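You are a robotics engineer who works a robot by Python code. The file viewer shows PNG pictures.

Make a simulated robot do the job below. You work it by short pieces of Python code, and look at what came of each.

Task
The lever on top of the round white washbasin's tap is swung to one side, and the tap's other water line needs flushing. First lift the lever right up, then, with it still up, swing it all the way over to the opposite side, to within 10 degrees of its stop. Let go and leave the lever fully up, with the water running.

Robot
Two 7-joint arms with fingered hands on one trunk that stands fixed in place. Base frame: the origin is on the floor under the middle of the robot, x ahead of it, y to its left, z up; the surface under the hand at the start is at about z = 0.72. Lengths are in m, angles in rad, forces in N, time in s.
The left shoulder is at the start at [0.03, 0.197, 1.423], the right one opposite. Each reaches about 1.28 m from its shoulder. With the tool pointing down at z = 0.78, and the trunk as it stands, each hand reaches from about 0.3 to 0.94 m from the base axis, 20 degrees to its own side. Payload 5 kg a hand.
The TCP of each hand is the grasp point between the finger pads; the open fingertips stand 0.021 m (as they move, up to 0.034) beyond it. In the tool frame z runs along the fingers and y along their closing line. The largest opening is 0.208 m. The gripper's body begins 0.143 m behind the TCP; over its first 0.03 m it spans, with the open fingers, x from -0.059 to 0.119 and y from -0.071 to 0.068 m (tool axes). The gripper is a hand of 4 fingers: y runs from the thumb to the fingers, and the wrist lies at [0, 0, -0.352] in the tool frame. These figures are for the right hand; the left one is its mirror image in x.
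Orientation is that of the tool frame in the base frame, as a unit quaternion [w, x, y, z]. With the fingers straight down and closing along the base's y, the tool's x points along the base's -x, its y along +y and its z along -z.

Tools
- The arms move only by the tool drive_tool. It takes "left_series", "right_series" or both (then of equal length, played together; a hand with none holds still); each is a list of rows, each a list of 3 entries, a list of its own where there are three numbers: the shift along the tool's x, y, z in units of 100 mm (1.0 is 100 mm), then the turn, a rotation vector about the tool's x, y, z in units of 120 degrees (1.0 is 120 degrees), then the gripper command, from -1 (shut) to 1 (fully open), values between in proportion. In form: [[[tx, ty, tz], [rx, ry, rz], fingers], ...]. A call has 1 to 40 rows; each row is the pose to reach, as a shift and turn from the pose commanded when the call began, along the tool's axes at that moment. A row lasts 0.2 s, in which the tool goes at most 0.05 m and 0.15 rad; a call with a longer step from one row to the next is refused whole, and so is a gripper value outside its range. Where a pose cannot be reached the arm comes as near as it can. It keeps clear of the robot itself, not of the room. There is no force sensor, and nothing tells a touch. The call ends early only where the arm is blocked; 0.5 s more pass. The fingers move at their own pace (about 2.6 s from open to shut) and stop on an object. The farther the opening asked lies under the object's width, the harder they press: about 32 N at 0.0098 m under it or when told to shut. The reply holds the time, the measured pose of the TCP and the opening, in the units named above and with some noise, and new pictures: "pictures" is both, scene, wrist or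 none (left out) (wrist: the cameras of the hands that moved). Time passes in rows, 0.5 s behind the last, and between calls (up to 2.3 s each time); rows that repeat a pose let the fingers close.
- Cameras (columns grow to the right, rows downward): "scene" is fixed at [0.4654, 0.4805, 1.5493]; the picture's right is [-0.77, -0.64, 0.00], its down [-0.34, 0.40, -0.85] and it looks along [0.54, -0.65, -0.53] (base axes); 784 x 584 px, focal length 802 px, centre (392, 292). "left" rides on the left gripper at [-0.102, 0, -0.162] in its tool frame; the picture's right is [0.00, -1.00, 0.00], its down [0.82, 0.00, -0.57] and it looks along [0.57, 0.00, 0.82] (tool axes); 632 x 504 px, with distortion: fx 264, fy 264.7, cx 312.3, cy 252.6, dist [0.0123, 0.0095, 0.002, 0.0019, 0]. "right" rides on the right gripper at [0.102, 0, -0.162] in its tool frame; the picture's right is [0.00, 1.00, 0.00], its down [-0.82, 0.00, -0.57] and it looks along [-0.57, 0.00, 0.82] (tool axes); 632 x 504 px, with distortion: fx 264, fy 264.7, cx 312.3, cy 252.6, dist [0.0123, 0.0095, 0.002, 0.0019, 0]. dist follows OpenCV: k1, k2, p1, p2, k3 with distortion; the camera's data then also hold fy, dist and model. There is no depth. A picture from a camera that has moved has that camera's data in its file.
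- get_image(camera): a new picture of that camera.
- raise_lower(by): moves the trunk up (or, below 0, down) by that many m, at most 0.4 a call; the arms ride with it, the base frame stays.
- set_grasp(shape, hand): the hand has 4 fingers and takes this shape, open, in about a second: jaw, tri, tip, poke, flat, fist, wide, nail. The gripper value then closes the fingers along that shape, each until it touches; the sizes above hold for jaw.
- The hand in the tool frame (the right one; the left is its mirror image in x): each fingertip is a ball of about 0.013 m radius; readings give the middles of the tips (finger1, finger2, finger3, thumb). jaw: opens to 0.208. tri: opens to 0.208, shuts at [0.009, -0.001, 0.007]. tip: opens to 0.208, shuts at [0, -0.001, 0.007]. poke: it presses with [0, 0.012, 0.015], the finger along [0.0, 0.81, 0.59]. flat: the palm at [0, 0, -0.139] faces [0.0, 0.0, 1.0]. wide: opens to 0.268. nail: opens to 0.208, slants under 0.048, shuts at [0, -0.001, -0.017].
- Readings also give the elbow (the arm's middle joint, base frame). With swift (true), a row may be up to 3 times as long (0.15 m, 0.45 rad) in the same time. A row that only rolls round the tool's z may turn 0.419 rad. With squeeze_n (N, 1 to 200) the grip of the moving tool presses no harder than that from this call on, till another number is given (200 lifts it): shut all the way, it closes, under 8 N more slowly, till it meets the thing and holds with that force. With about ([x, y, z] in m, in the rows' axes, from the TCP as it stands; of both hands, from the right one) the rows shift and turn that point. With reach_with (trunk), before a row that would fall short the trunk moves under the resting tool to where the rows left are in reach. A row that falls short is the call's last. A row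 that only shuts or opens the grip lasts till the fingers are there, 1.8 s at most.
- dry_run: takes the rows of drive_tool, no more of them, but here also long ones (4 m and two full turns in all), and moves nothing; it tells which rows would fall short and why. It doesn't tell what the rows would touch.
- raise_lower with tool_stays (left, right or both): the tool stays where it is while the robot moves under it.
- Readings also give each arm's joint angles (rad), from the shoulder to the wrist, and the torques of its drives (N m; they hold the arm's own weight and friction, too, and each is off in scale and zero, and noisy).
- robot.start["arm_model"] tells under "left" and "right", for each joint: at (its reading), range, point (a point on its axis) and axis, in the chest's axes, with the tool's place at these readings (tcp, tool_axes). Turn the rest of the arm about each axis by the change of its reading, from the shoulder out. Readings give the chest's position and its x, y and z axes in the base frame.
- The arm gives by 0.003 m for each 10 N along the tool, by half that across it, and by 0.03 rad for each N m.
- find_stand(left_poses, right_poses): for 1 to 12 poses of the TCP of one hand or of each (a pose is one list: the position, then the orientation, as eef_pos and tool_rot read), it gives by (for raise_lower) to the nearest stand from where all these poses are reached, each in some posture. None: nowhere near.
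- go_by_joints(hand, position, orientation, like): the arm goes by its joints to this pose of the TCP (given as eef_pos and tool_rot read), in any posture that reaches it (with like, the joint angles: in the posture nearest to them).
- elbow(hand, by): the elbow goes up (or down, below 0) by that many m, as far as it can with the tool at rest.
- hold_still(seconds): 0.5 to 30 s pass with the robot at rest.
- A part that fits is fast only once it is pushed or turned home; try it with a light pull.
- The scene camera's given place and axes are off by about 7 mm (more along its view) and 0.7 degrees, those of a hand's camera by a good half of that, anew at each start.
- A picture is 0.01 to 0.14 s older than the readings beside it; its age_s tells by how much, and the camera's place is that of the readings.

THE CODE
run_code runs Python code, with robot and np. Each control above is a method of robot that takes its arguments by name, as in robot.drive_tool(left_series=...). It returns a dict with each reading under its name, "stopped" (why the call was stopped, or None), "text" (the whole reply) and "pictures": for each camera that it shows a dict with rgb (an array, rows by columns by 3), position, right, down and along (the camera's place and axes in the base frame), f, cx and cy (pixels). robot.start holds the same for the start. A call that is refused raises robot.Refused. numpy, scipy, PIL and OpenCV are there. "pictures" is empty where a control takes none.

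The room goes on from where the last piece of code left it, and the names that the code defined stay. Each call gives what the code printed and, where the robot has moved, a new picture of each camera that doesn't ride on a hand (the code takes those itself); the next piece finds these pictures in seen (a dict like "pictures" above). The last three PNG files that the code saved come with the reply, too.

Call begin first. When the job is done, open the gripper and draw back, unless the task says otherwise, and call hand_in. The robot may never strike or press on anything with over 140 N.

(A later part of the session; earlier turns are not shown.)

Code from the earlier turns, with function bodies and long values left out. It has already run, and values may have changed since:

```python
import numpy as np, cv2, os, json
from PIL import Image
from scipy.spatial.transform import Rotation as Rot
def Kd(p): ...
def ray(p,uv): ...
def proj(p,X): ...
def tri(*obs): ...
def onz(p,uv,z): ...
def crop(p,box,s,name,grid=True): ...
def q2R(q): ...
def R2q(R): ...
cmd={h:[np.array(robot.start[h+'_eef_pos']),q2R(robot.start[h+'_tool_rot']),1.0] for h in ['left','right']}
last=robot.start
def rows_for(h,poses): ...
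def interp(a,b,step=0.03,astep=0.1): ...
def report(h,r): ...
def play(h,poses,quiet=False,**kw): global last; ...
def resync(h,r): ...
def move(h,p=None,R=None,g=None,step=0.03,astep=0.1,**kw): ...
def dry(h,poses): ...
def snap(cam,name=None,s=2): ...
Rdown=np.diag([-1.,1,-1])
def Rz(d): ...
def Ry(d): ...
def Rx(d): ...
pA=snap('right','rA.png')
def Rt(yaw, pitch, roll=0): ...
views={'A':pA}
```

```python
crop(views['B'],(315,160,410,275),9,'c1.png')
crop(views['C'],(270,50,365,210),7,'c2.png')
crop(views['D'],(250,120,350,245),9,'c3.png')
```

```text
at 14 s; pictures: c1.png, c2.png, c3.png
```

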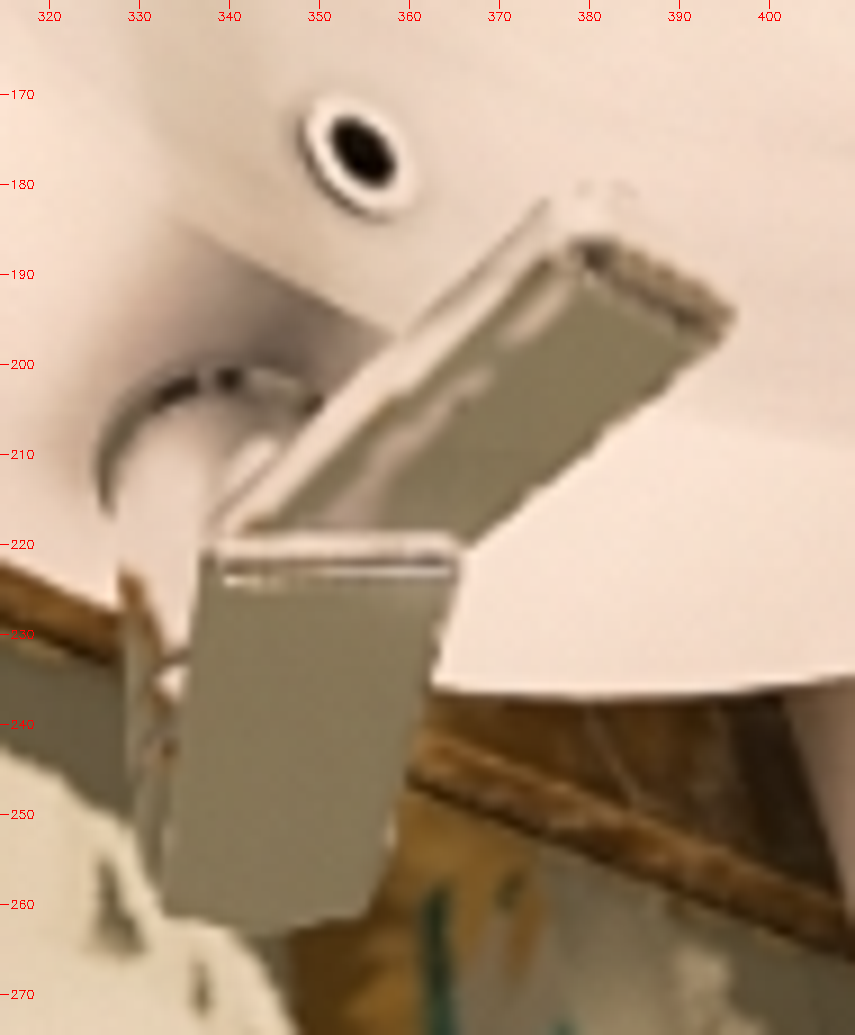

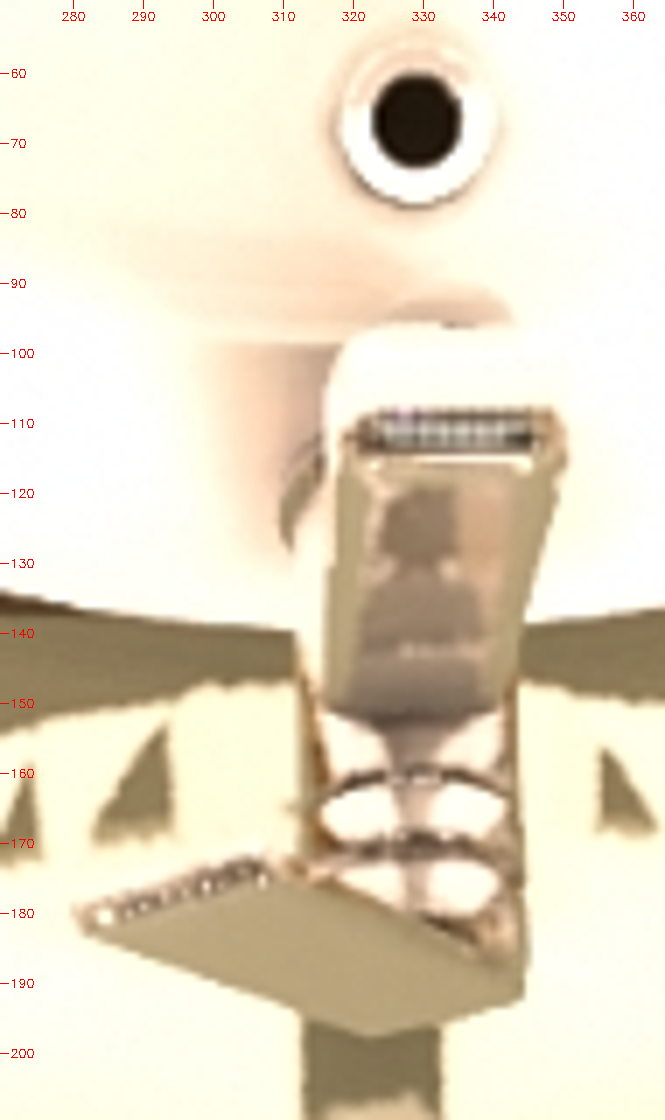

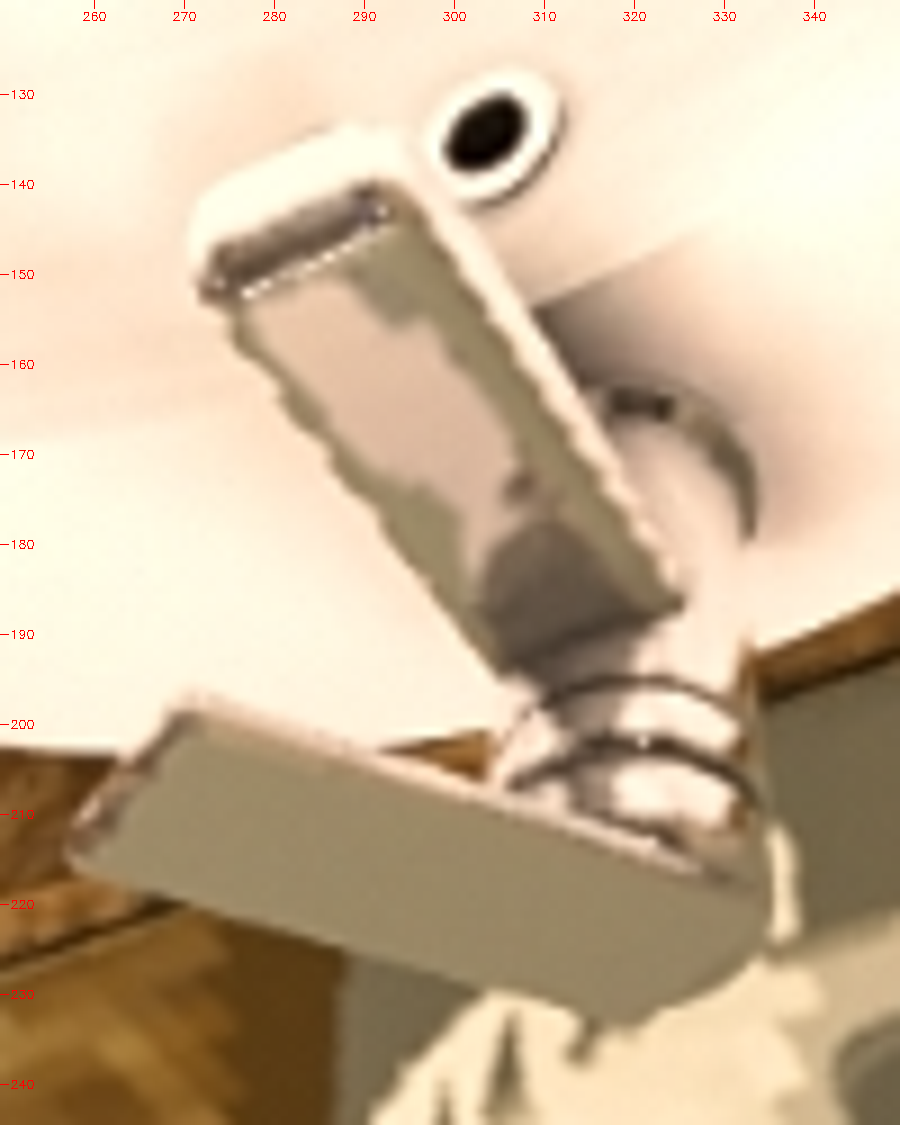

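```python
from scipy.optimize import least_squares
views['S']=p0_scene; views['R0']=p0_right
obs={'tipR':dict(A=(294.5,246.5),B=(337.3,222.5),C=(281,181.5),D=(257.5,215),S=(386,372.5)),
'tipL':dict(A=(316,237),B=(365.3,222.5),C=(308.5,173),D=(270.5,198.5),S=(381,391)),
'backR':dict(A=(326.5,285),B=(332.5,261),C=(322,197.5),D=(318,233.5),S=(302,373)),
'backL':dict(A=(345,277.5),B=(354.5,261),C=(344,191.5),S=(294,394)),
'over':dict(B=(354.8,176.4),C=(329,66.7),D=(303.5,134.2),S=(347.5,494.5)),
'spout':dict(A=(332.5,206),B=(386.5,192),C=(334,113.5),D=(283,147),S=(381,449)),
'glass':dict(B=(151,104),C=(103,92),D=(183,211.5),R0=(304,257),S=(467,357)),
'mirrorcorner':dict(B=(73,134),C=(93,139.5),R0=(268,290),S=(453.5,305.5)),
}
def corr(p,c):
    Rm=np.array([p['right'],p['down'],p['along']]).T
    q=dict(p);q['position']=p['position']+Rm@c[:3];Rn=Rm@Rot.from_rotvec(c[3:]).as_matrix()
    q['right'],q['down'],q['along']=Rn.T
    return q
names=list(obs)
X0=np.array([tri(*[(views[v],uv) for v,uv in obs[n].items() if v!='S'])[0] for n in names])
for n in names: print(n,tri(*[(views[v],uv) for v,uv in obs[n].items() if v!='S']))
def res(x):
    cr,cs=x[:6],x[6:12];X=x[12:].reshape(-1,3);r=[]
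    for n,P in zip(names,X):
        for v,uv in obs[n].items():
            r+=list((proj(corr(views[v],cs if v=='S' else cr),P)[0]-uv)/0.8)
    r+=list(cr[:3]/0.003)+list(cr[3:]/0.006)+list(cs[:3]/0.007)+list(cs[3:]/0.012)
    return np.array(r)
s=least_squares(res,np.r_[np.zeros(12),X0.ravel()],loss='soft_l1')
cR,cS=s.x[:6],s.x[6:12];P=dict(zip(names,s.x[12:].reshape(-1,3)))
print(cR,cS);print(np.round(s.fun,1))
for n in P: print(n,P[n])
t=(P['tipR']+P['tipL'])/2;b=(P['backR']+P['backL'])/2;d=t-b
print(t,b,np.linalg.norm(d),'yaw',np.degrees(np.arctan2(-d[1],-d[0])),'elev',np.degrees(np.arcsin(d[2]/np.linalg.norm(d))),'w',np.linalg.norm(P['tipR']-P['tipL']),np.linalg.norm(P['backR']-P['backL']))
```

```text
tipR (array([ 0.9306, -0.0667,  0.9824]), [0.0024, 0.0028, 0.0009, 0.0014])
tipL (array([ 0.9138, -0.0354,  0.9818]), [0.0018, 0.0025, 0.0, 0.0016])
backR (array([ 1.0164, -0.0178,  0.9677]), [0.0022, 0.0021, 0.0006, 0.0023])
backL (array([1.0028, 0.0139, 0.9652]), [0.0013, 0.0007, 0.0012])
over (array([ 0.9437, -0.0094,  0.821 ]), [0.0025, 0.0011, 0.0034])
spout (array([ 0.8902, -0.0086,  0.9286]), [0.001, 0.0022, 0.0011, 0.0023])
glass (array([ 0.9964, -0.3366,  0.8109]), [0.004, 0.0032, 0.0045, 0.0018])
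mirrorcorner (array([ 1.091 , -0.4296,  0.8271]), [0.0048, 0.0012, 0.0039])
[ 0.0056  0.0004  0.0011 -0.0075  0.0009  0.0098] [-0.0051  0.0022 -0.01   -0.0114  0.0005  0.0076]
[-0.7  1.5  0.8 -0.2  0.  -0.6  0.3 -0.3  0.1 -0.5 -1.2  0.3  0.8 -0.3
 -0.6  1.  -0.  -0.6 -0.8  0.6 -0.7  0.1  0.2  0.5 -0.1 -0.5  2.2  0.
  0.6 -0.1 -0.3 -1.   0.  -0.3  0.5 -0.3 -0.4 -1.5 -0.2  0.   0.2  0.1
  0.3  0.5  0.6  0.4 -0.3 -0.1  0.1  0.1  0.2  0.1 -0.4  0.3 -0.2  0.4
 -0.4  0.6  1.1  0.  -1.5  1.5 -0.2 -0.5  0.7  2.9  0.1 -0.8 -0.1 -0.4
  0.4  0.2 -0.6 -1.2  1.9  0.1  0.4 -1.3  0.2  1.6 -0.7  0.3 -1.4 -0.9
  0.   0.6]
tipR [ 0.9323 -0.0601  0.985 ]
tipL [ 0.9146 -0.0292  0.9855]
backR [ 1.0191 -0.0112  0.9705]
backL [1.0023 0.0197 0.9692]
over [ 0.9456 -0.0018  0.8263]
spout [ 0.8918 -0.002   0.9328]
glass [ 0.9987 -0.3295  0.8127]
mirrorcorner [ 1.0944 -0.4234  0.8248]
[ 0.9234 -0.0446  0.9853] [1.0107 0.0043 0.9699] 0.10120589208326508 yaw 29.257799100962135 elev 8.764090534455242 w 0.035567234531736186 0.035221917566216704
at 14 s; pictures: none, as the robot has not moved
```

```python
def tips(r,h='right'):
    return np.array(r[h+'_eef_pos'])+np.array(r[h+'_fingertips'])@q2R(r[h+'_tool_rot']).T
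def overlay(p,pts,box,s,name,rad=0.013,cs=()):
    crop(p,box,s,name)
    a=np.array(Image.open(name)).copy()
    for c,col in [(np.zeros(6),(255,0,0))]+[(c,(0,255,0)) for c in cs]:
        q=corr(p,c)
        for X in pts:
            v=X-q['position'];v/=np.linalg.norm(v);e1=np.cross(v,[0.3,0.2,1]);e1/=np.linalg.norm(e1);e2=np.cross(v,e1)
            th=np.linspace(0,2*np.pi,40)
            uv=proj(q,X+rad*(np.outer(np.cos(th),e1)+np.outer(np.sin(th),e2)))
            uv=((uv-box[:2]+.5)*s).astype(np.int32)
            cv2.polylines(a,[uv],True,col,1)
    Image.fromarray(a).save(name)
r=robot.hold_still(seconds=0.5)
T=tips(r)
overlay(views['D'],T,(100,140,540,320),3,'c1.png',cs=[cR])
overlay(snap('scene'),T,(200,280,520,480),4,'c2.png',cs=[cS])
```

```text
at 14 s; pictures: scene, c1.png, c2.png
```

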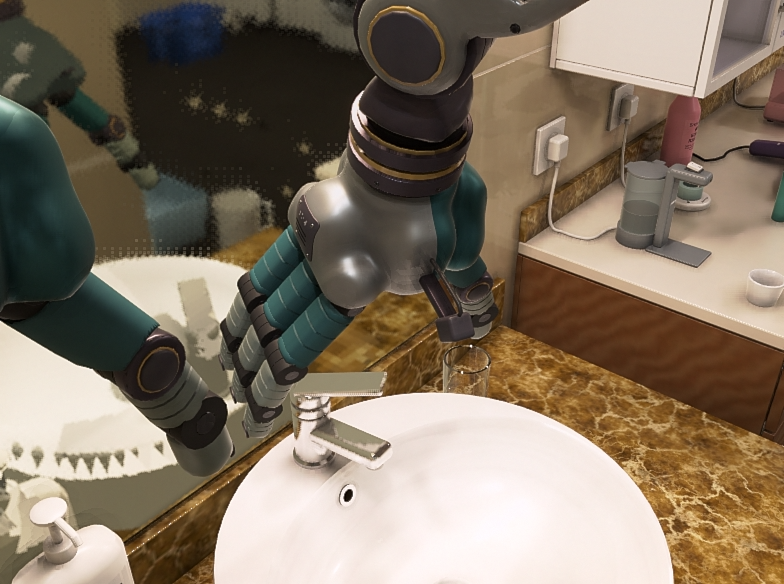

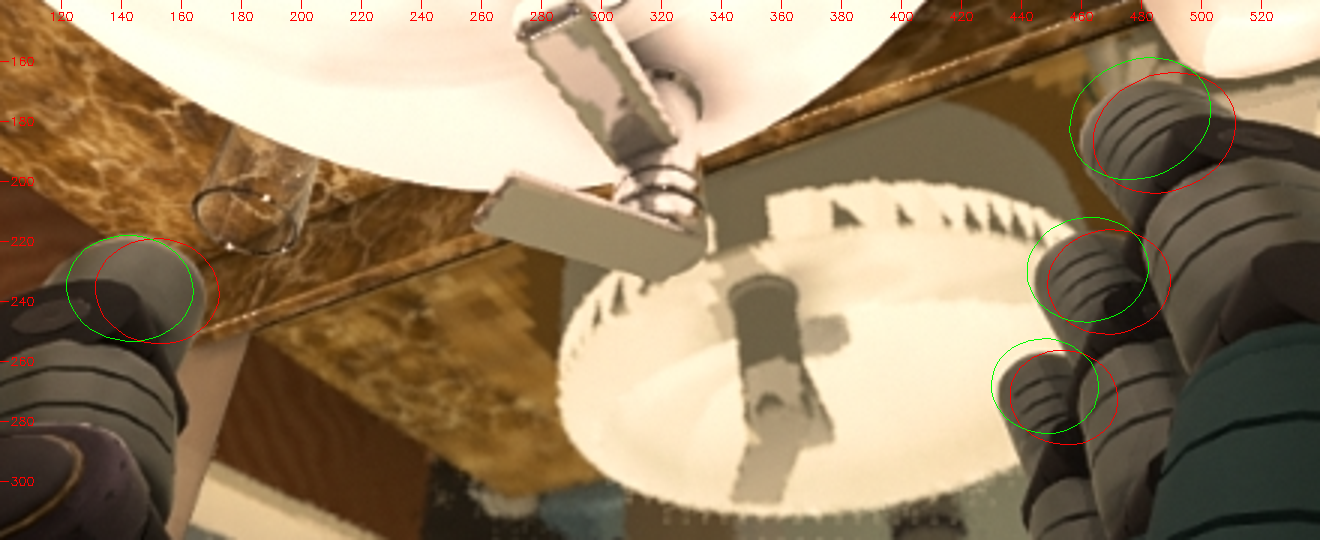

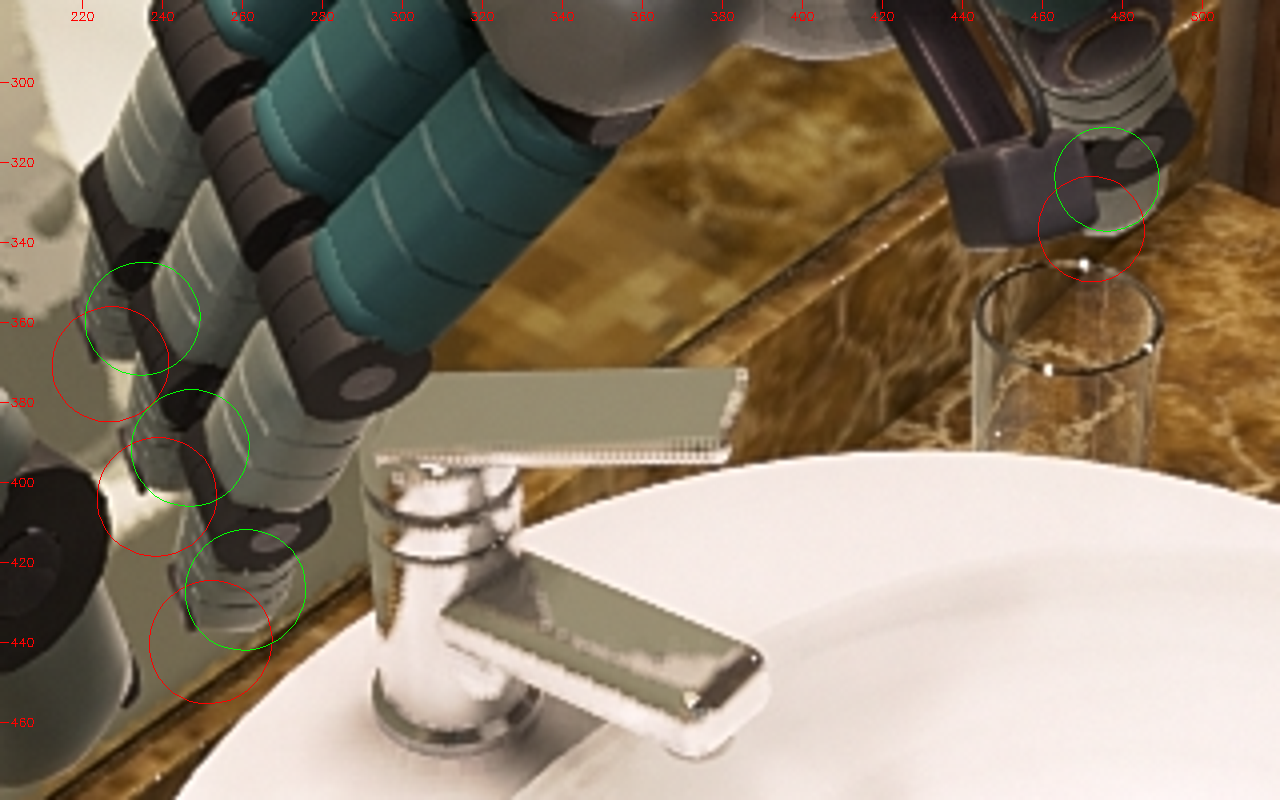

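```python
TD=T.copy()
uvR=proj(views['D'],TD)+np.array([[-4,1],[-4,0.5],[-4,0],[-4,-1]])
uvS=np.array([[259,424],[244,389],[232,357],[476,325.]])
def res2(x):
    return np.r_[res(x),((proj(corr(views['D'],x[:6]),TD)-uvR)/1.0).ravel(),((proj(corr(views['S'],x[6:12]),TD)-uvS)/2.5).ravel()]
s=least_squares(res2,s.x,loss='soft_l1')
cR,cS=s.x[:6],s.x[6:12];P=dict(zip(names,s.x[12:].reshape(-1,3)))
print(cR,cS);print(np.round(s.fun,1))
for n in P: print(n,P[n])
t=(P['tipR']+P['tipL'])/2;b=(P['backR']+P['backL'])/2;d=t-b
print(t,b,np.linalg.norm(d),'yaw',np.degrees(np.arctan2(-d[1],-d[0])),'elev',np.degrees(np.arcsin(d[2]/np.linalg.norm(d))))
V={k:corr(v,cS if k=='S' else cR) for k,v in views.items()}
# fit rings on the body
ring_up={'S':[(291,402),(297,408),(308,410.5),(320,407),(328,401)],'D':[(307,206.5),(313,203.3),(321,202),(328,204.5),(333,209)],'C':[(316,172),(329,170.5),(341,172)]}
ring_lo={'S':[(294,415),(300,418.5),(309,420),(318,418.5),(325,415)],'D':[(309,198),(315,195.5),(322,195),(328,197),(331,199)],'C':[(316,163),(322,160.7),(329,160),(338,161.5),(342,164)]}
def rr(x):
    r=[]
    for ring,z in [(ring_up,x[3]),(ring_lo,x[4])]:
        for v,us in ring.items():
            for uv in us:
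                X=onz(V[v],uv,z);r.append(np.hypot(*(X[:2]-x[:2]))-x[2])
    # silhouettes
    for v,uv in [('S',(288.7,390)),('S',(329.7,405)),('C',(312.3,160)),('C',(343.5,160)),('D',(334,205)),('B',(328.3,235))]:
        o,w=ray(V[v],uv);n=np.cross(w,[0,0,1]);n/=np.linalg.norm(n)
        r.append(2*(abs(n[:2]@(x[:2]-o[:2]))-x[2]))
    return np.array(r)*1000
f=least_squares(rr,[1.0,0,0.022,0.95,0.935]);print(f.x,np.round(f.fun,1))
```

```text
[ 0.0021 -0.0028  0.0005 -0.0118  0.005   0.0033] [-0.0028  0.0068 -0.0086 -0.0068 -0.0005  0.0023]
[-1.2  1.5  1.  -0.5  0.2 -0.7  0.5  0.2  0.2 -0.4 -1.7  0.4  0.9 -0.7
 -0.3  0.9  0.2 -0.  -0.5  0.8 -1.3 -0.1  0.3  0.   0.2 -0.6  2.1  0.5
  0.4 -0.2 -0.9 -1.   0.1 -0.6  1.  -0.1 -0.6 -1.7 -0.2 -0.6  0.7 -0.
  0.3  1.4  0.4  0.1 -0.9  0.1  0.3 -0.4  0.7  0.  -0.2  1.2  0.   0.5
 -0.1 -0.   1.4  0.1 -1.9  1.7 -0.5  0.2  0.5  2.7  0.2 -1.6  0.1 -0.4
  0.4  0.6 -0.5 -1.3  0.7 -0.9  0.2 -2.   0.8  0.5 -0.4  1.  -1.2 -0.6
 -0.   0.2 -0.4 -0.6 -0.2 -0.4 -0.1 -0.2 -1.3  2.1 -0.4  0.4  0.2  0.2
  0.3  0.  -0.5 -0.5]
tipR [ 0.9319 -0.0626  0.9832]
tipL [ 0.9139 -0.0318  0.9835]
backR [ 1.0185 -0.0131  0.9689]
backL [1.0016 0.0178 0.9676]
over [ 0.9451 -0.005   0.8247]
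spout [ 0.891  -0.0049  0.9308]
glass [ 0.9984 -0.3308  0.8147]
mirrorcorner [ 1.093  -0.423   0.8282]
[ 0.9229 -0.0472  0.9834] [1.01   0.0023 0.9682] 0.10137846096899748 yaw 29.610358057154766 elev 8.599926466286131
[ 0.9994 -0.0047  0.0226  0.9475  0.9333] [ 0.1  0.4  0.7 -1.  -0.1  1.1  1.   1.5 -0.2 -0.7  1.6 -2.2 -0.3  0.5
  0.5  0.6  0.5  0.5  1.   1.2  1.5  0.8  0.6 -0.2 -0.5 -1.  -1.5 -1.8
  1.9 -0.4 -0.1 -2.5 -0.2 -0.8]
at 14 s; pictures: none, as the robot has not moved
```

```python
AX=np.array([0.9994,-0.0047])
move('right',[0.78,-0.06,1.10],Rt(30,60,-90),astep=0.13)
r=robot.set_grasp(shape='poke',hand='right');print(r['text'])
snap('right','r1.png')
```

```text
right t 18.7 pos [ 0.7795 -0.0615  1.1038] err mm [-0.5 -1.5  3.8] rot err deg [-0.19 -0.12 -0.13] open 0.2081 stopped None
time_s: 20.3
left_eef_pos: [0.7571, 0.4202, 1.2407]
left_tool_rot: [0.0, 0.001, 1.0, -0.001]
left_opening: 0.2078
left_shape: jaw
left_fingertips: [[-0.0369, 0.1164, 0.0082], [-0.0002, 0.1167, 0.0084], [0.0376, 0.1168, 0.0077], [-0.0003, -0.1203, 0.0053]]
left_joint angles: [0.155, 0.614, -0.072, 1.344, -0.333, 1.127, 1.494]
left_joint torques: [-19.05, -45.78, 7.42, -18.62, -0.17, -0.15, 0.08]
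left_elbow: [0.3349, 0.3703, 1.749]
right_eef_pos: [0.7791, -0.0613, 1.1039]
right_tool_rot: [-0.432, 0.75, -0.433, 0.251]
right_opening: 0.0003
right_shape: poke
right_fingertips: [[0.0378, 0.0157, -0.0479], [-0.0012, 0.0203, -0.0442], [-0.0368, 0.0148, -0.0479], [0.0005, 0.0056, 0.0048]]
right_joint angles: [-0.906, 1.689, -1.346, 2.187, -0.435, -1.534, -2.075]
right_joint torques: [-26.48, -55.95, -26.75, -2.25, 5.45, -1.23, -0.19]
right_elbow: [0.3537, 0.1528, 1.4804]
trunk travel left (down, up): [-0.275, 0.215]
chest position: [0.0059, 0.0025, 1.4224]
chest axes: [[1.0, 0.0, -0.0042], [0.0, 1.0, -0.0018], [0.0042, 0.0018, 1.0]]
at 20 s; pictures: scene, r1.png
```

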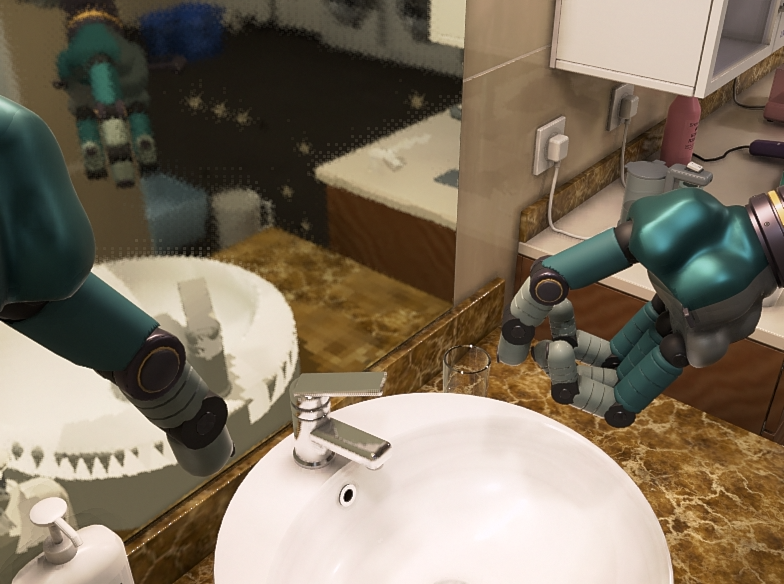

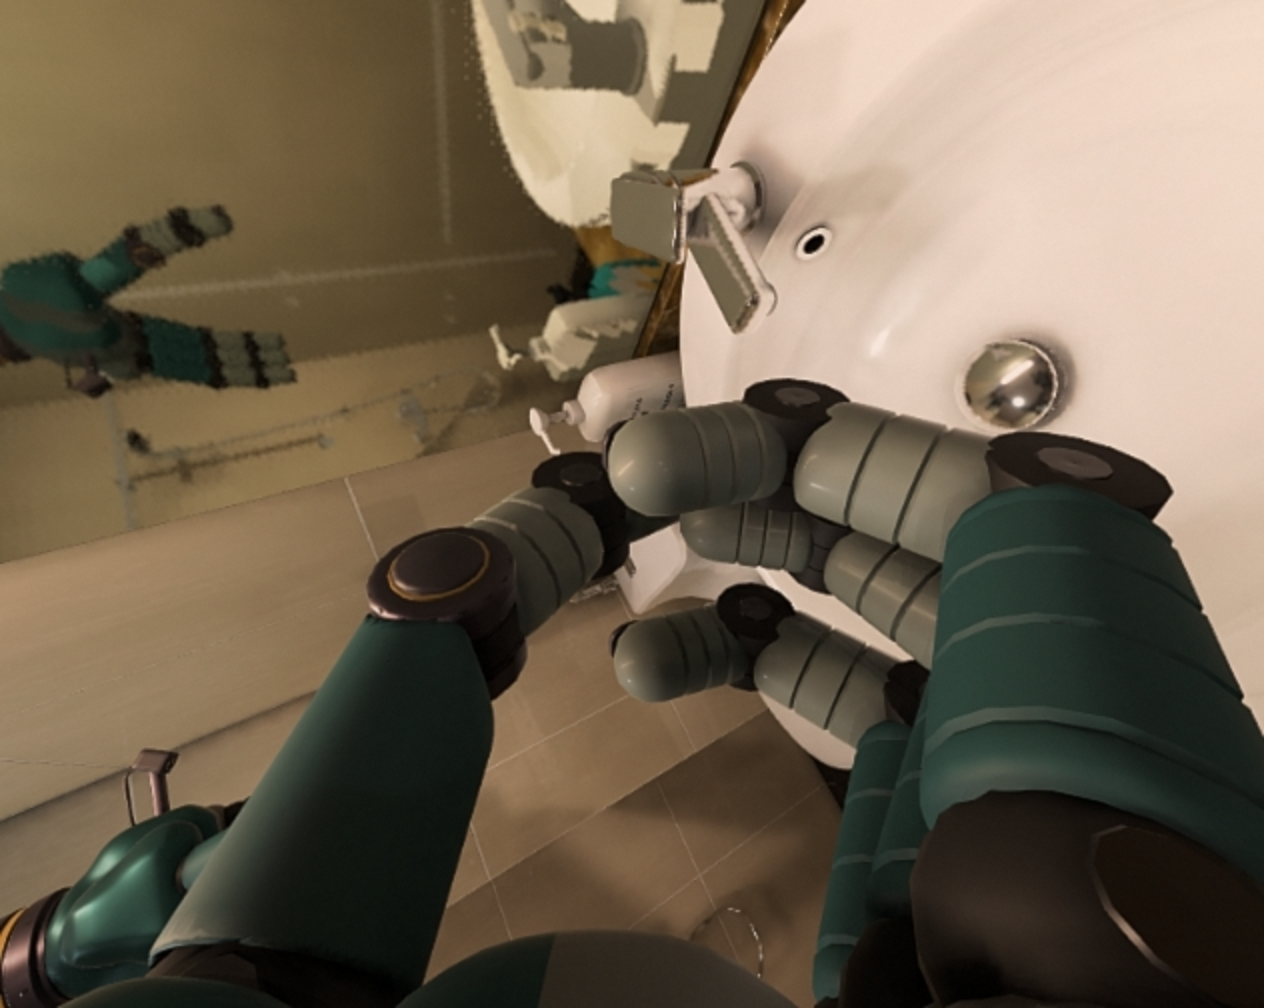

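```python
r=move('right',[0.78,-0.10,1.10],Rt(20,40,0),astep=0.13)
print(r['right_joint angles'],r['right_elbow'])
poses=interp(cmd['right'],(np.array([0.80,-0.115,1.06]),Rt(29,47,90),1.0),astep=0.13)
print(dry('right',poses))
r=play('right',poses)
print(r['text'])
snap('right','r1.png')
```

```text
right t 23.9 pos [ 0.779  -0.0994  1.1028] err mm [-1.   0.6  2.8] rot err deg [ 0.19  0.04 -0.33] open 0.0003 stopped None
[-0.791, 1.023, -1.009, 2.101, -0.927, -0.665, -0.637] [0.3509, -0.0218, 1.7306]
every row is in reach
right fingertips at the last pose, as now bent (base frame): [[0.758, -0.096, 1.111], [0.776, -0.129, 1.111], [0.794, -0.161, 1.111], [0.803, -0.114, 1.059]]
right t 26.8 pos [ 0.8001 -0.1158  1.0629] err mm [ 0.1 -0.8  2.9] rot err deg [ 0.18 -0.1  -0.19] open 0.0003 stopped None
time_s: 26.8
left_eef_pos: [0.758, 0.4188, 1.2396]
left_tool_rot: [0.0, 0.001, 1.0, 0.0]
left_opening: 0.2078
left_shape: jaw
left_fingertips: [[-0.0369, 0.1164, 0.0082], [-0.0002, 0.1167, 0.0084], [0.0376, 0.1168, 0.0077], [-0.0003, -0.1203, 0.0053]]
left_joint angles: [0.171, 0.614, -0.049, 1.346, -0.347, 1.129, 1.501]
left_joint torques: [-18.76, -46.36, 7.62, -18.32, -0.09, 0.01, 0.07]
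left_elbow: [0.337, 0.375, 1.7499]
right_eef_pos: [0.8001, -0.1158, 1.0629]
right_tool_rot: [0.203, 0.467, 0.789, 0.345]
right_opening: 0.0003
right_shape: poke
right_fingertips: [[0.0371, 0.0186, -0.0535], [-0.0004, 0.0176, -0.0524], [-0.0368, 0.018, -0.0536], [0.0001, 0.0013, 0.0049]]
right_joint angles: [-0.316, 0.88, -0.569, 2.049, -0.815, -0.665, 0.347]
right_joint torques: [-29.09, -62.79, 1.07, -14.73, 1.09, -2.68, -0.04]
right_elbow: [0.4089, -0.1984, 1.7155]
right joints allow a turn about the tool's z of: [5.934, -4.538]
trunk travel left (down, up): [-0.275, 0.215]
chest position: [0.0074, 0.0021, 1.421]
chest axes: [[1.0, 0.0, -0.0046], [0.0, 1.0, -0.0009], [0.0046, 0.0009, 1.0]]
at 27 s; pictures: scene, r1.png
```

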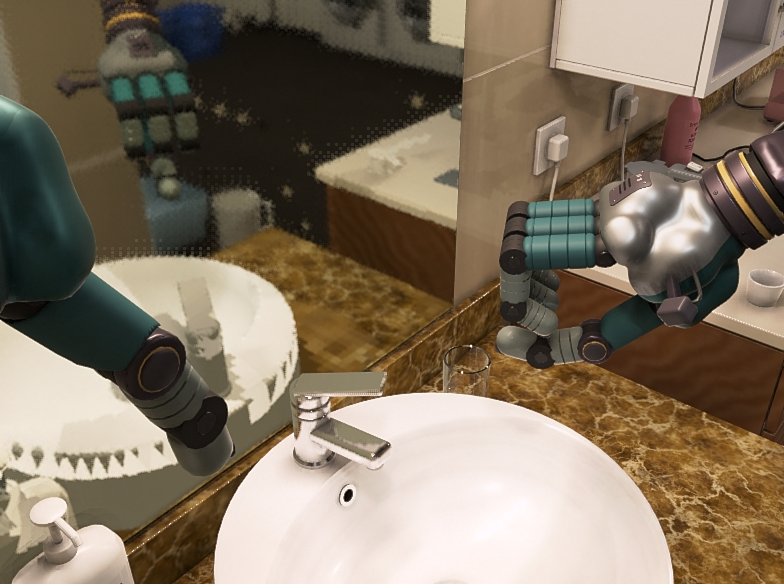

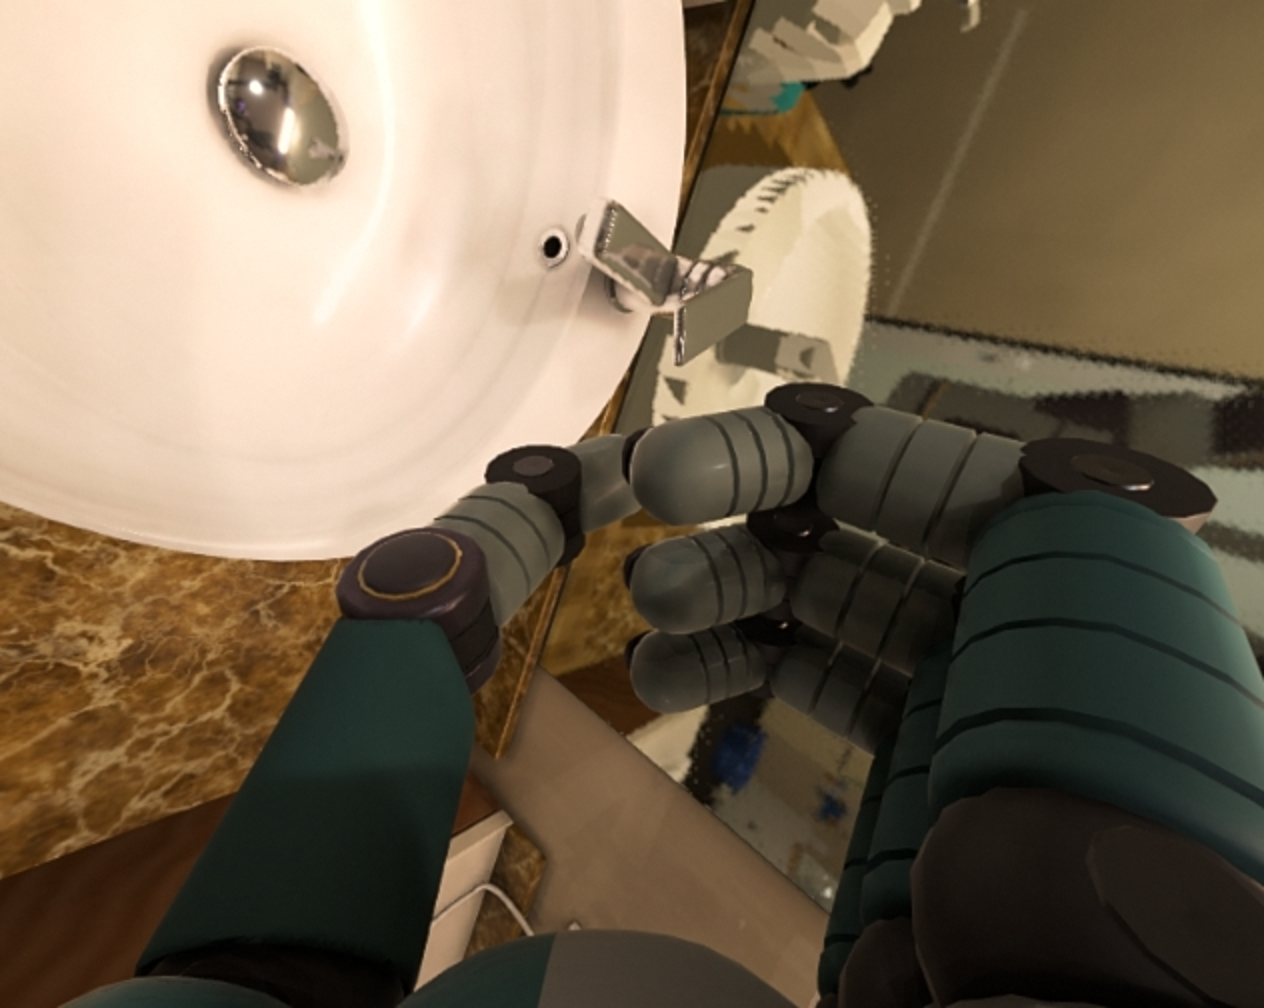

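```python
def cyl(r,yaw,z):
    a=np.radians(yaw);return np.array([AX[0]-r*np.cos(a),AX[1]-r*np.sin(a),z])
def tocyl(X):
    d=AX-X[:2];return np.array([np.hypot(*d),np.degrees(np.arctan2(d[1],d[0])),X[2]])
TH=np.array([0.0001,0.0013,0.0049])
R1=Rt(29,47,90)
def thumb_to(X,R=None,**kw):
    R=cmd['right'][1] if R is None else R
    return move('right',X-R@TH,R,**kw)
def st(r):
    print('  thumb cyl',tocyl(tips(r)[3]),'tool',r['right_fingertips'][3],'tq',r['right_joint torques'])
r=thumb_to(cyl(0.15,30,0.97),R1);st(r)
r=thumb_to(cyl(0.118,30,0.952),R1,step=0.01);st(r)
r=robot.hold_still(seconds=0.5);st(r)
p=snap('right');ps=snap('scene')
overlay(ps,tips(r),(270,300,500,490),5,'c1.png',cs=[cS])
overlay(p,tips(r),(220,110,440,290),5,'c2.png',cs=[cR])
```

```text
right t 28.1 pos [ 0.8639 -0.0843  0.975 ] err mm [-1.7 -2.3  2.6] rot err deg [ 0.15 -0.06  0.08] open 0.0003 stopped None
  thumb cyl [ 0.1527 30.4329  0.9726] tool [0.0001, 0.0013, 0.0049] tq [-30.04, -71.88, 1.46, -14.63, 1.01, -2.8, -0.07]
right t 29.5 pos [ 0.8936 -0.068   0.9561] err mm [ 0.3 -2.   1.7] rot err deg [ 0.   -0.1   0.02] open 0.0003 stopped None
  thumb cyl [ 0.1188 30.9154  0.9537] tool [0.0001, 0.0013, 0.0049] tq [-34.17, -74.52, -0.33, -15.37, 1.11, -2.61, -0.17]
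  thumb cyl [ 0.1188 30.874   0.9537] tool [0.0001, 0.0013, 0.0049] tq [-32.74, -74.05, -0.52, -15.43, 1.25, -2.58, -0.22]
at 30 s; pictures: scene, c1.png, c2.png
```

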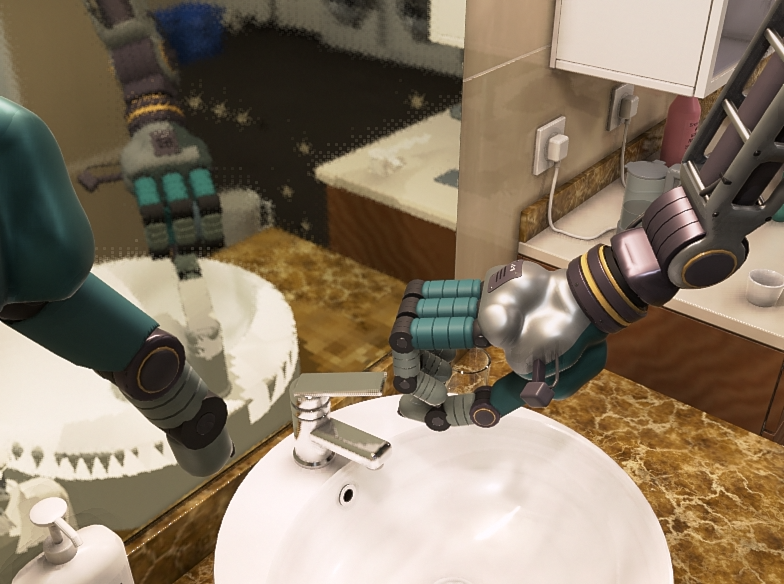

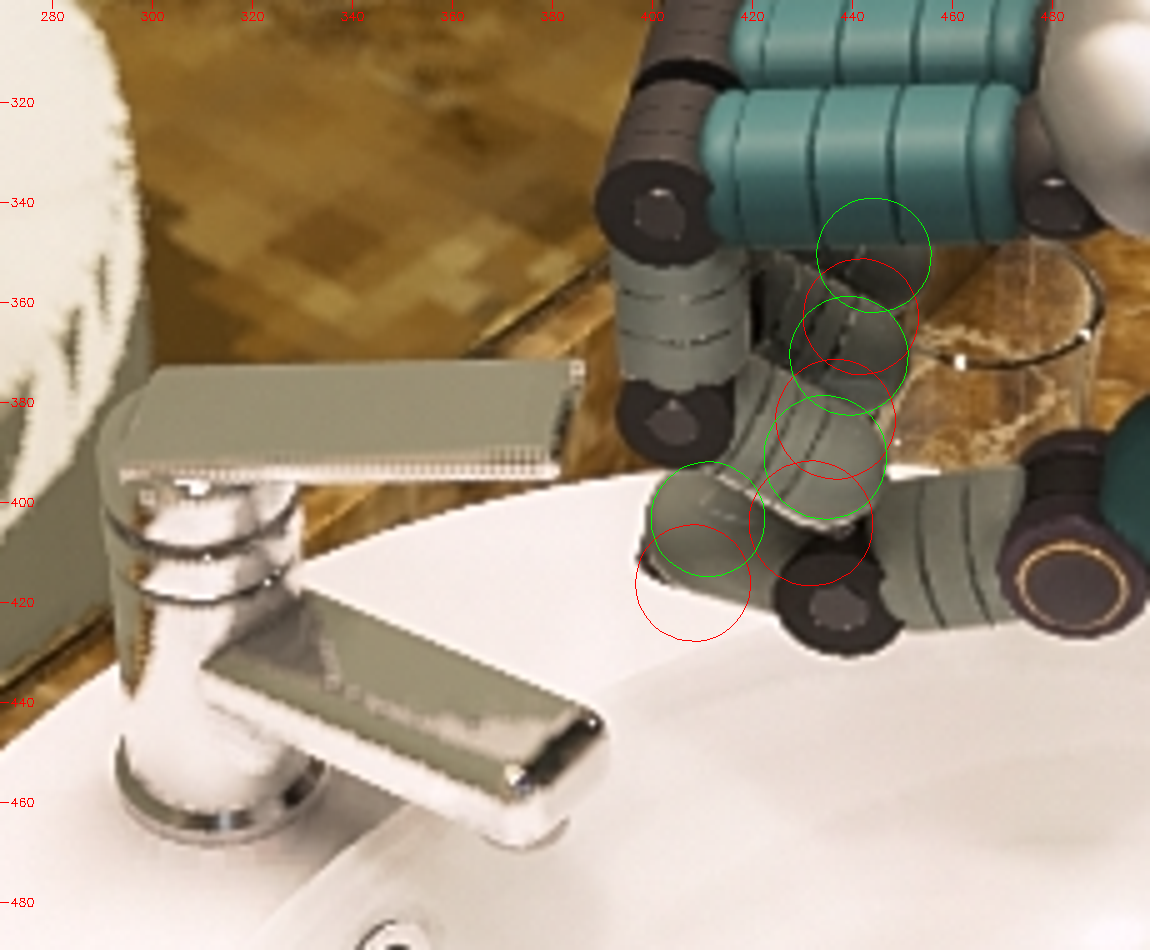

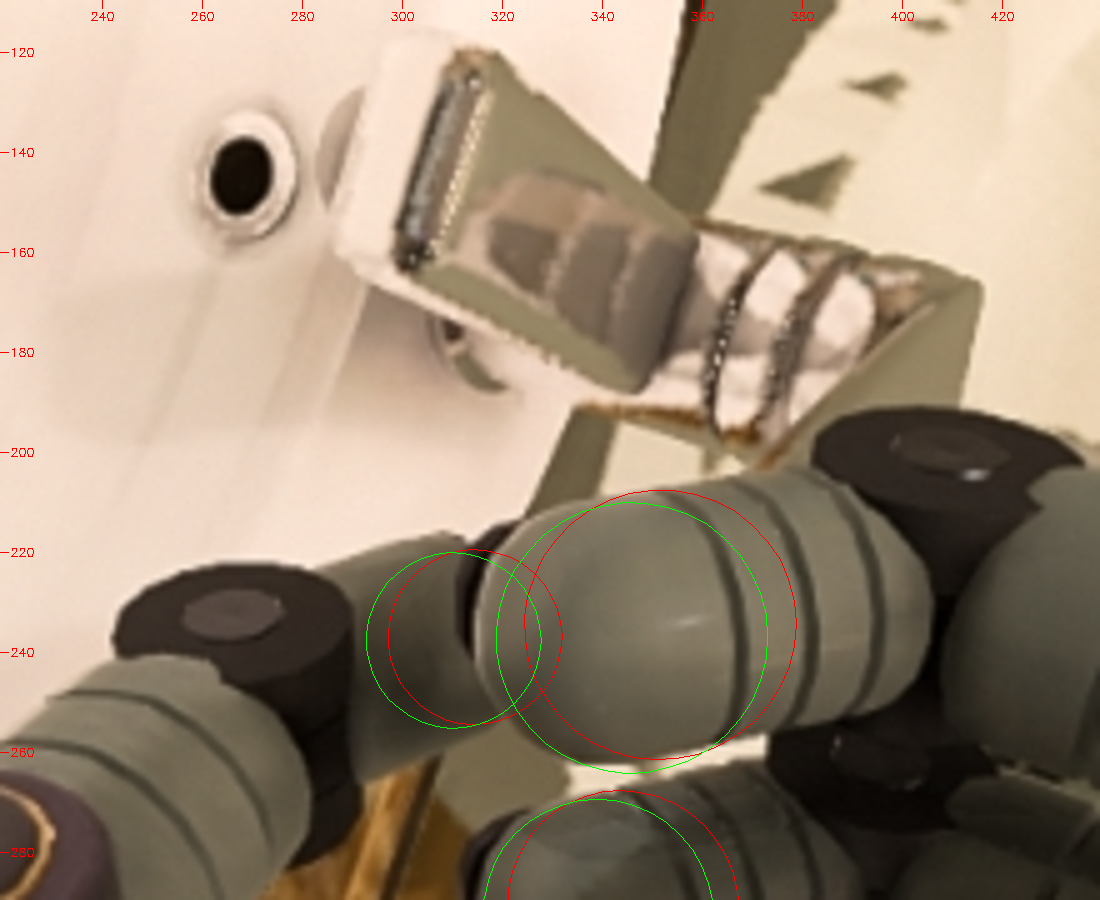

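```python
r=thumb_to(cyl(0.070,28.5,0.951),R1,step=0.008);st(r)
r=robot.hold_still(seconds=0.5);st(r)
def look(box=(270,300,470,490),wbox=(220,110,480,290)):
    global p,ps
    p=snap('right');ps=snap('scene')
    crop(ps,box,6,'c1.png');crop(p,wbox,4,'c2.png')
look()
```

```text
right t 31.8 pos [ 0.9338 -0.0419  0.9538] err mm [-0.2 -1.5  0.4] rot err deg [-0.04  0.04  0.03] open 0.0003 stopped None
  thumb cyl [ 0.0709 29.5089  0.9514] tool [0.0001, 0.0013, 0.0049] tq [-34.5, -76.41, 0.78, -17.34, 1.23, -2.51, -0.05]
  thumb cyl [ 0.071  29.5815  0.9514] tool [0.0001, 0.0013, 0.0049] tq [-32.55, -77.39, 1.81, -17.16, 1.37, -2.4, -0.23]
at 32 s; pictures: scene, c1.png, c2.png
```

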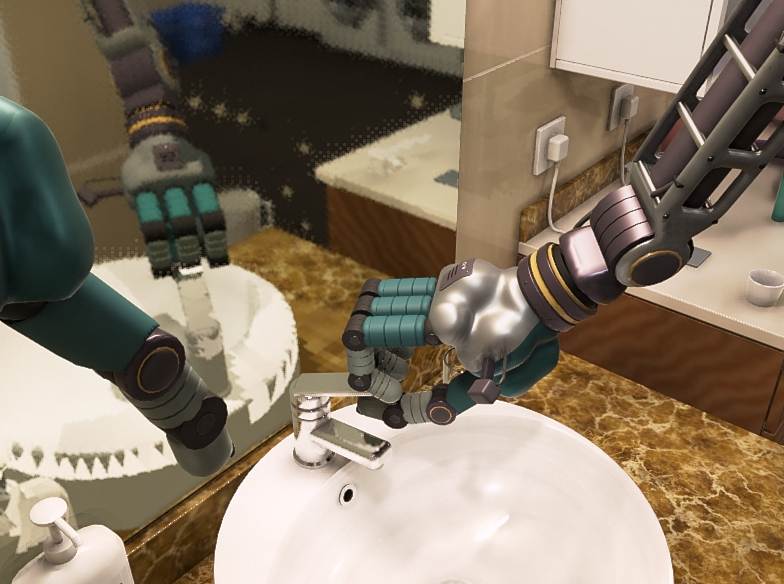

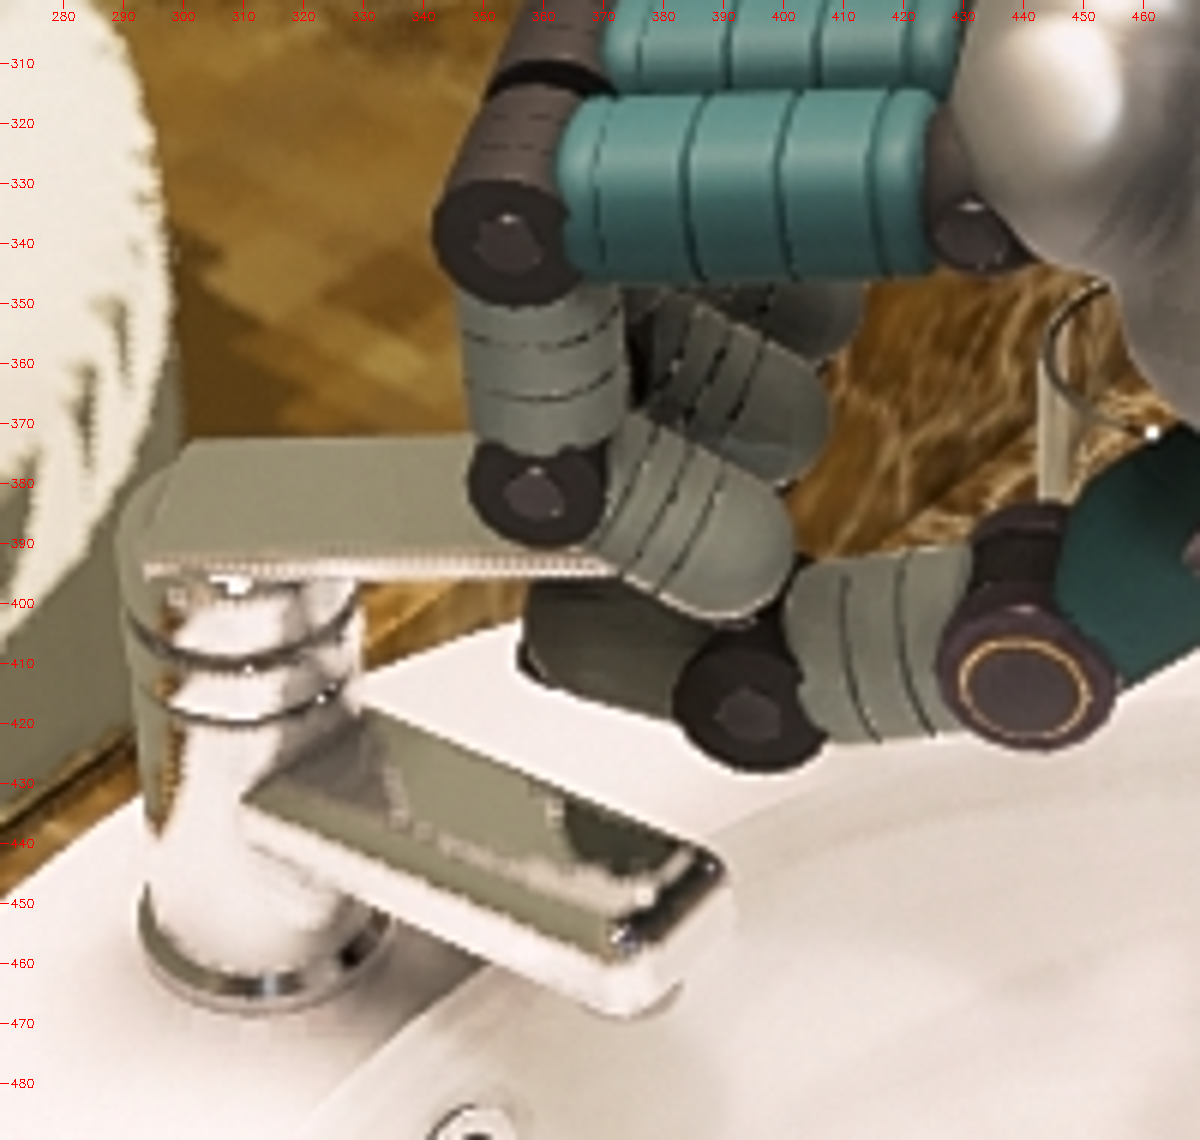

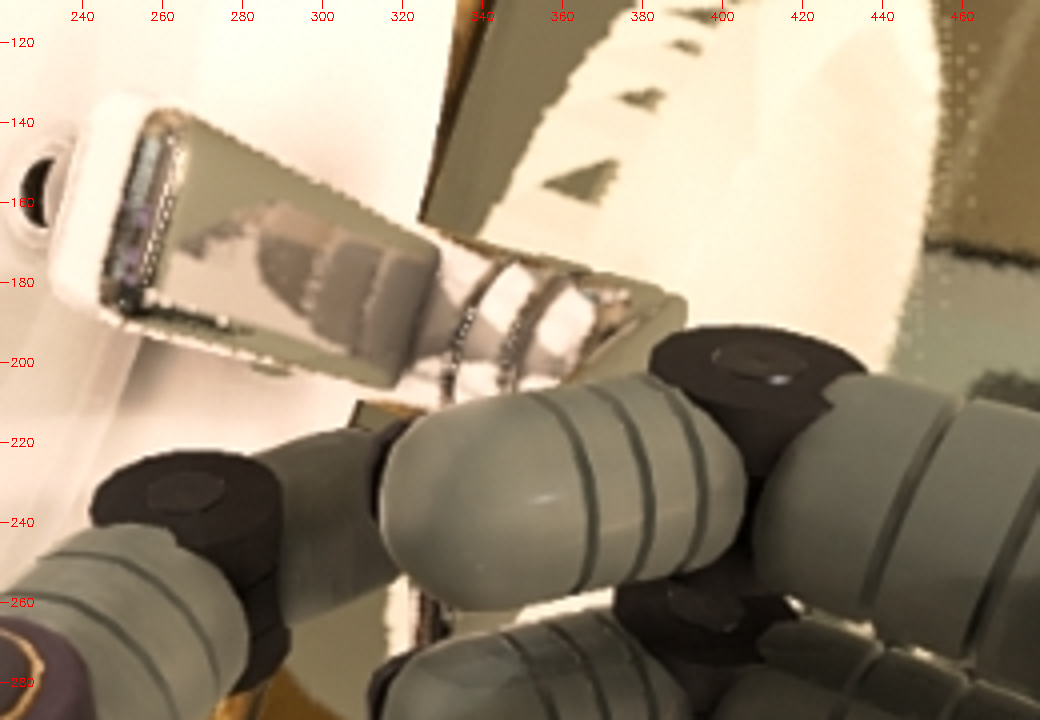

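```python
def jac(r,h='right'):
    m=robot.start['arm_model'][h];q=np.array(r[h+'_joint angles'])-np.array(m['at'])
    Rc=np.eye(3);tc=np.zeros(3);pts=[];axs=[]
    for a,pt,dq in zip(m['axis'],m['point'],q):
        a=Rc@np.array(a);a/=np.linalg.norm(a);pt=Rc@np.array(pt)+tc
        pts.append(pt);axs.append(a)
        Rj=Rot.from_rotvec(a*dq).as_matrix();Rc=Rj@Rc;tc=Rj@(tc-pt)+pt
    tcp=Rc@np.array(m['tcp'])+tc
    return np.array([np.cross(a,tcp-pt) for a,pt in zip(axs,pts)])
print(jac(r))
def arc(phi,r0=0.070,h0=0.010,zp=0.95):
    a=np.radians(phi);return r0*np.cos(a)-h0*np.sin(a),zp+r0*np.sin(a)+h0*np.cos(a)
log=[]
def lift_step(phi,yaw=28.5,R=R1):
    rr_,z=arc(phi)
    r=thumb_to(cyl(rr_,yaw,z),R,step=0.003,quiet=True,pictures='scene')
    X=tips(r)[3]
    print(f'phi {phi} cmd r,z {rr_:.4f} {z:.4f} thumb',tocyl(X),'err',np.round((np.array(r['right_eef_pos'])-cmd['right'][0])*1000,1),'th',r['right_fingertips'][3],'tq',r['right_joint torques'][1:])
    log.append((phi,r));return r
def strip(ims,box,s,name,cols=3):
    tiles=[np.array(Image.fromarray(i).crop(box).resize(((box[2]-box[0])*s,(box[3]-box[1])*s),Image.BICUBIC)) for i in ims]
    while len(tiles)%cols: tiles.append(np.zeros_like(tiles[0]))
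    Image.fromarray(np.vstack([np.hstack(tiles[i:i+cols]) for i in range(0,len(tiles),cols)])).save(name)
for phi in [-3,0,3,6,9,12]:
    r=lift_step(phi)
    if abs(r['right_joint torques'][5]+2.5)>5: break
strip([l[1]['pictures']['scene']['rgb'] for l in log[-6:]],(280,330,410,500),4,'c1.png')
```

```text
[[-0.0118 -0.8448 -0.3084]
 [-0.467   0.1847 -0.8589]
 [-0.1076  0.7931  0.0554]
 [-0.6089 -0.0754 -0.457 ]
 [ 0.1227 -0.1076  0.0612]
 [-0.1028 -0.2472 -0.2287]
 [-0.      0.     -0.    ]]
phi -3 cmd r,z 0.0704 0.9563 thumb [ 0.0716 28.4811  0.9588] err [-1.  -0.5  2.5] th [0.0001, 0.0013, 0.0049] tq [-76.98, 2.01, -16.53, 1.21, -2.27, -0.1]
phi 0 cmd r,z 0.0700 0.9600 thumb [ 0.0694 28.7364  0.9621] err [-0.  -0.3  3. ] th [0.0001, 0.0012, 0.0061] tq [-77.5, 3.05, -18.88, 1.25, -2.44, -0.14]
phi 3 cmd r,z 0.0694 0.9636 thumb [ 0.0714 29.4603  0.9628] err [-0.8 -0.7  1.8] th [-0.0008, -0.0013, 0.006] tq [-79.58, 2.16, -19.26, 1.3, -2.66, -0.23]
phi 6 cmd r,z 0.0686 0.9673 thumb [ 0.0698 29.2302  0.9654] err [-0.3 -0.1  0.7] th [-0.0008, -0.0013, 0.006] tq [-79.54, 0.74, -19.08, 1.39, -2.71, -0.36]
phi 9 cmd r,z 0.0676 0.9708 thumb [ 0.0692 28.5702  0.9707] err [-0.5 -0.9  0.8] th [0.0006, 0.0001, 0.0049] tq [-80.48, 1.06, -18.44, 1.4, -2.86, -0.15]
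phi 12 cmd r,z 0.0664 0.9743 thumb [ 0.0669 29.5731  0.9752] err [ 0.1 -1.4  2.3] th [0.0001, 0.0003, 0.0059] tq [-80.27, 1.75, -20.3, 1.5, -3.05, -0.14]
at 38 s; pictures: scene, c1.png
```

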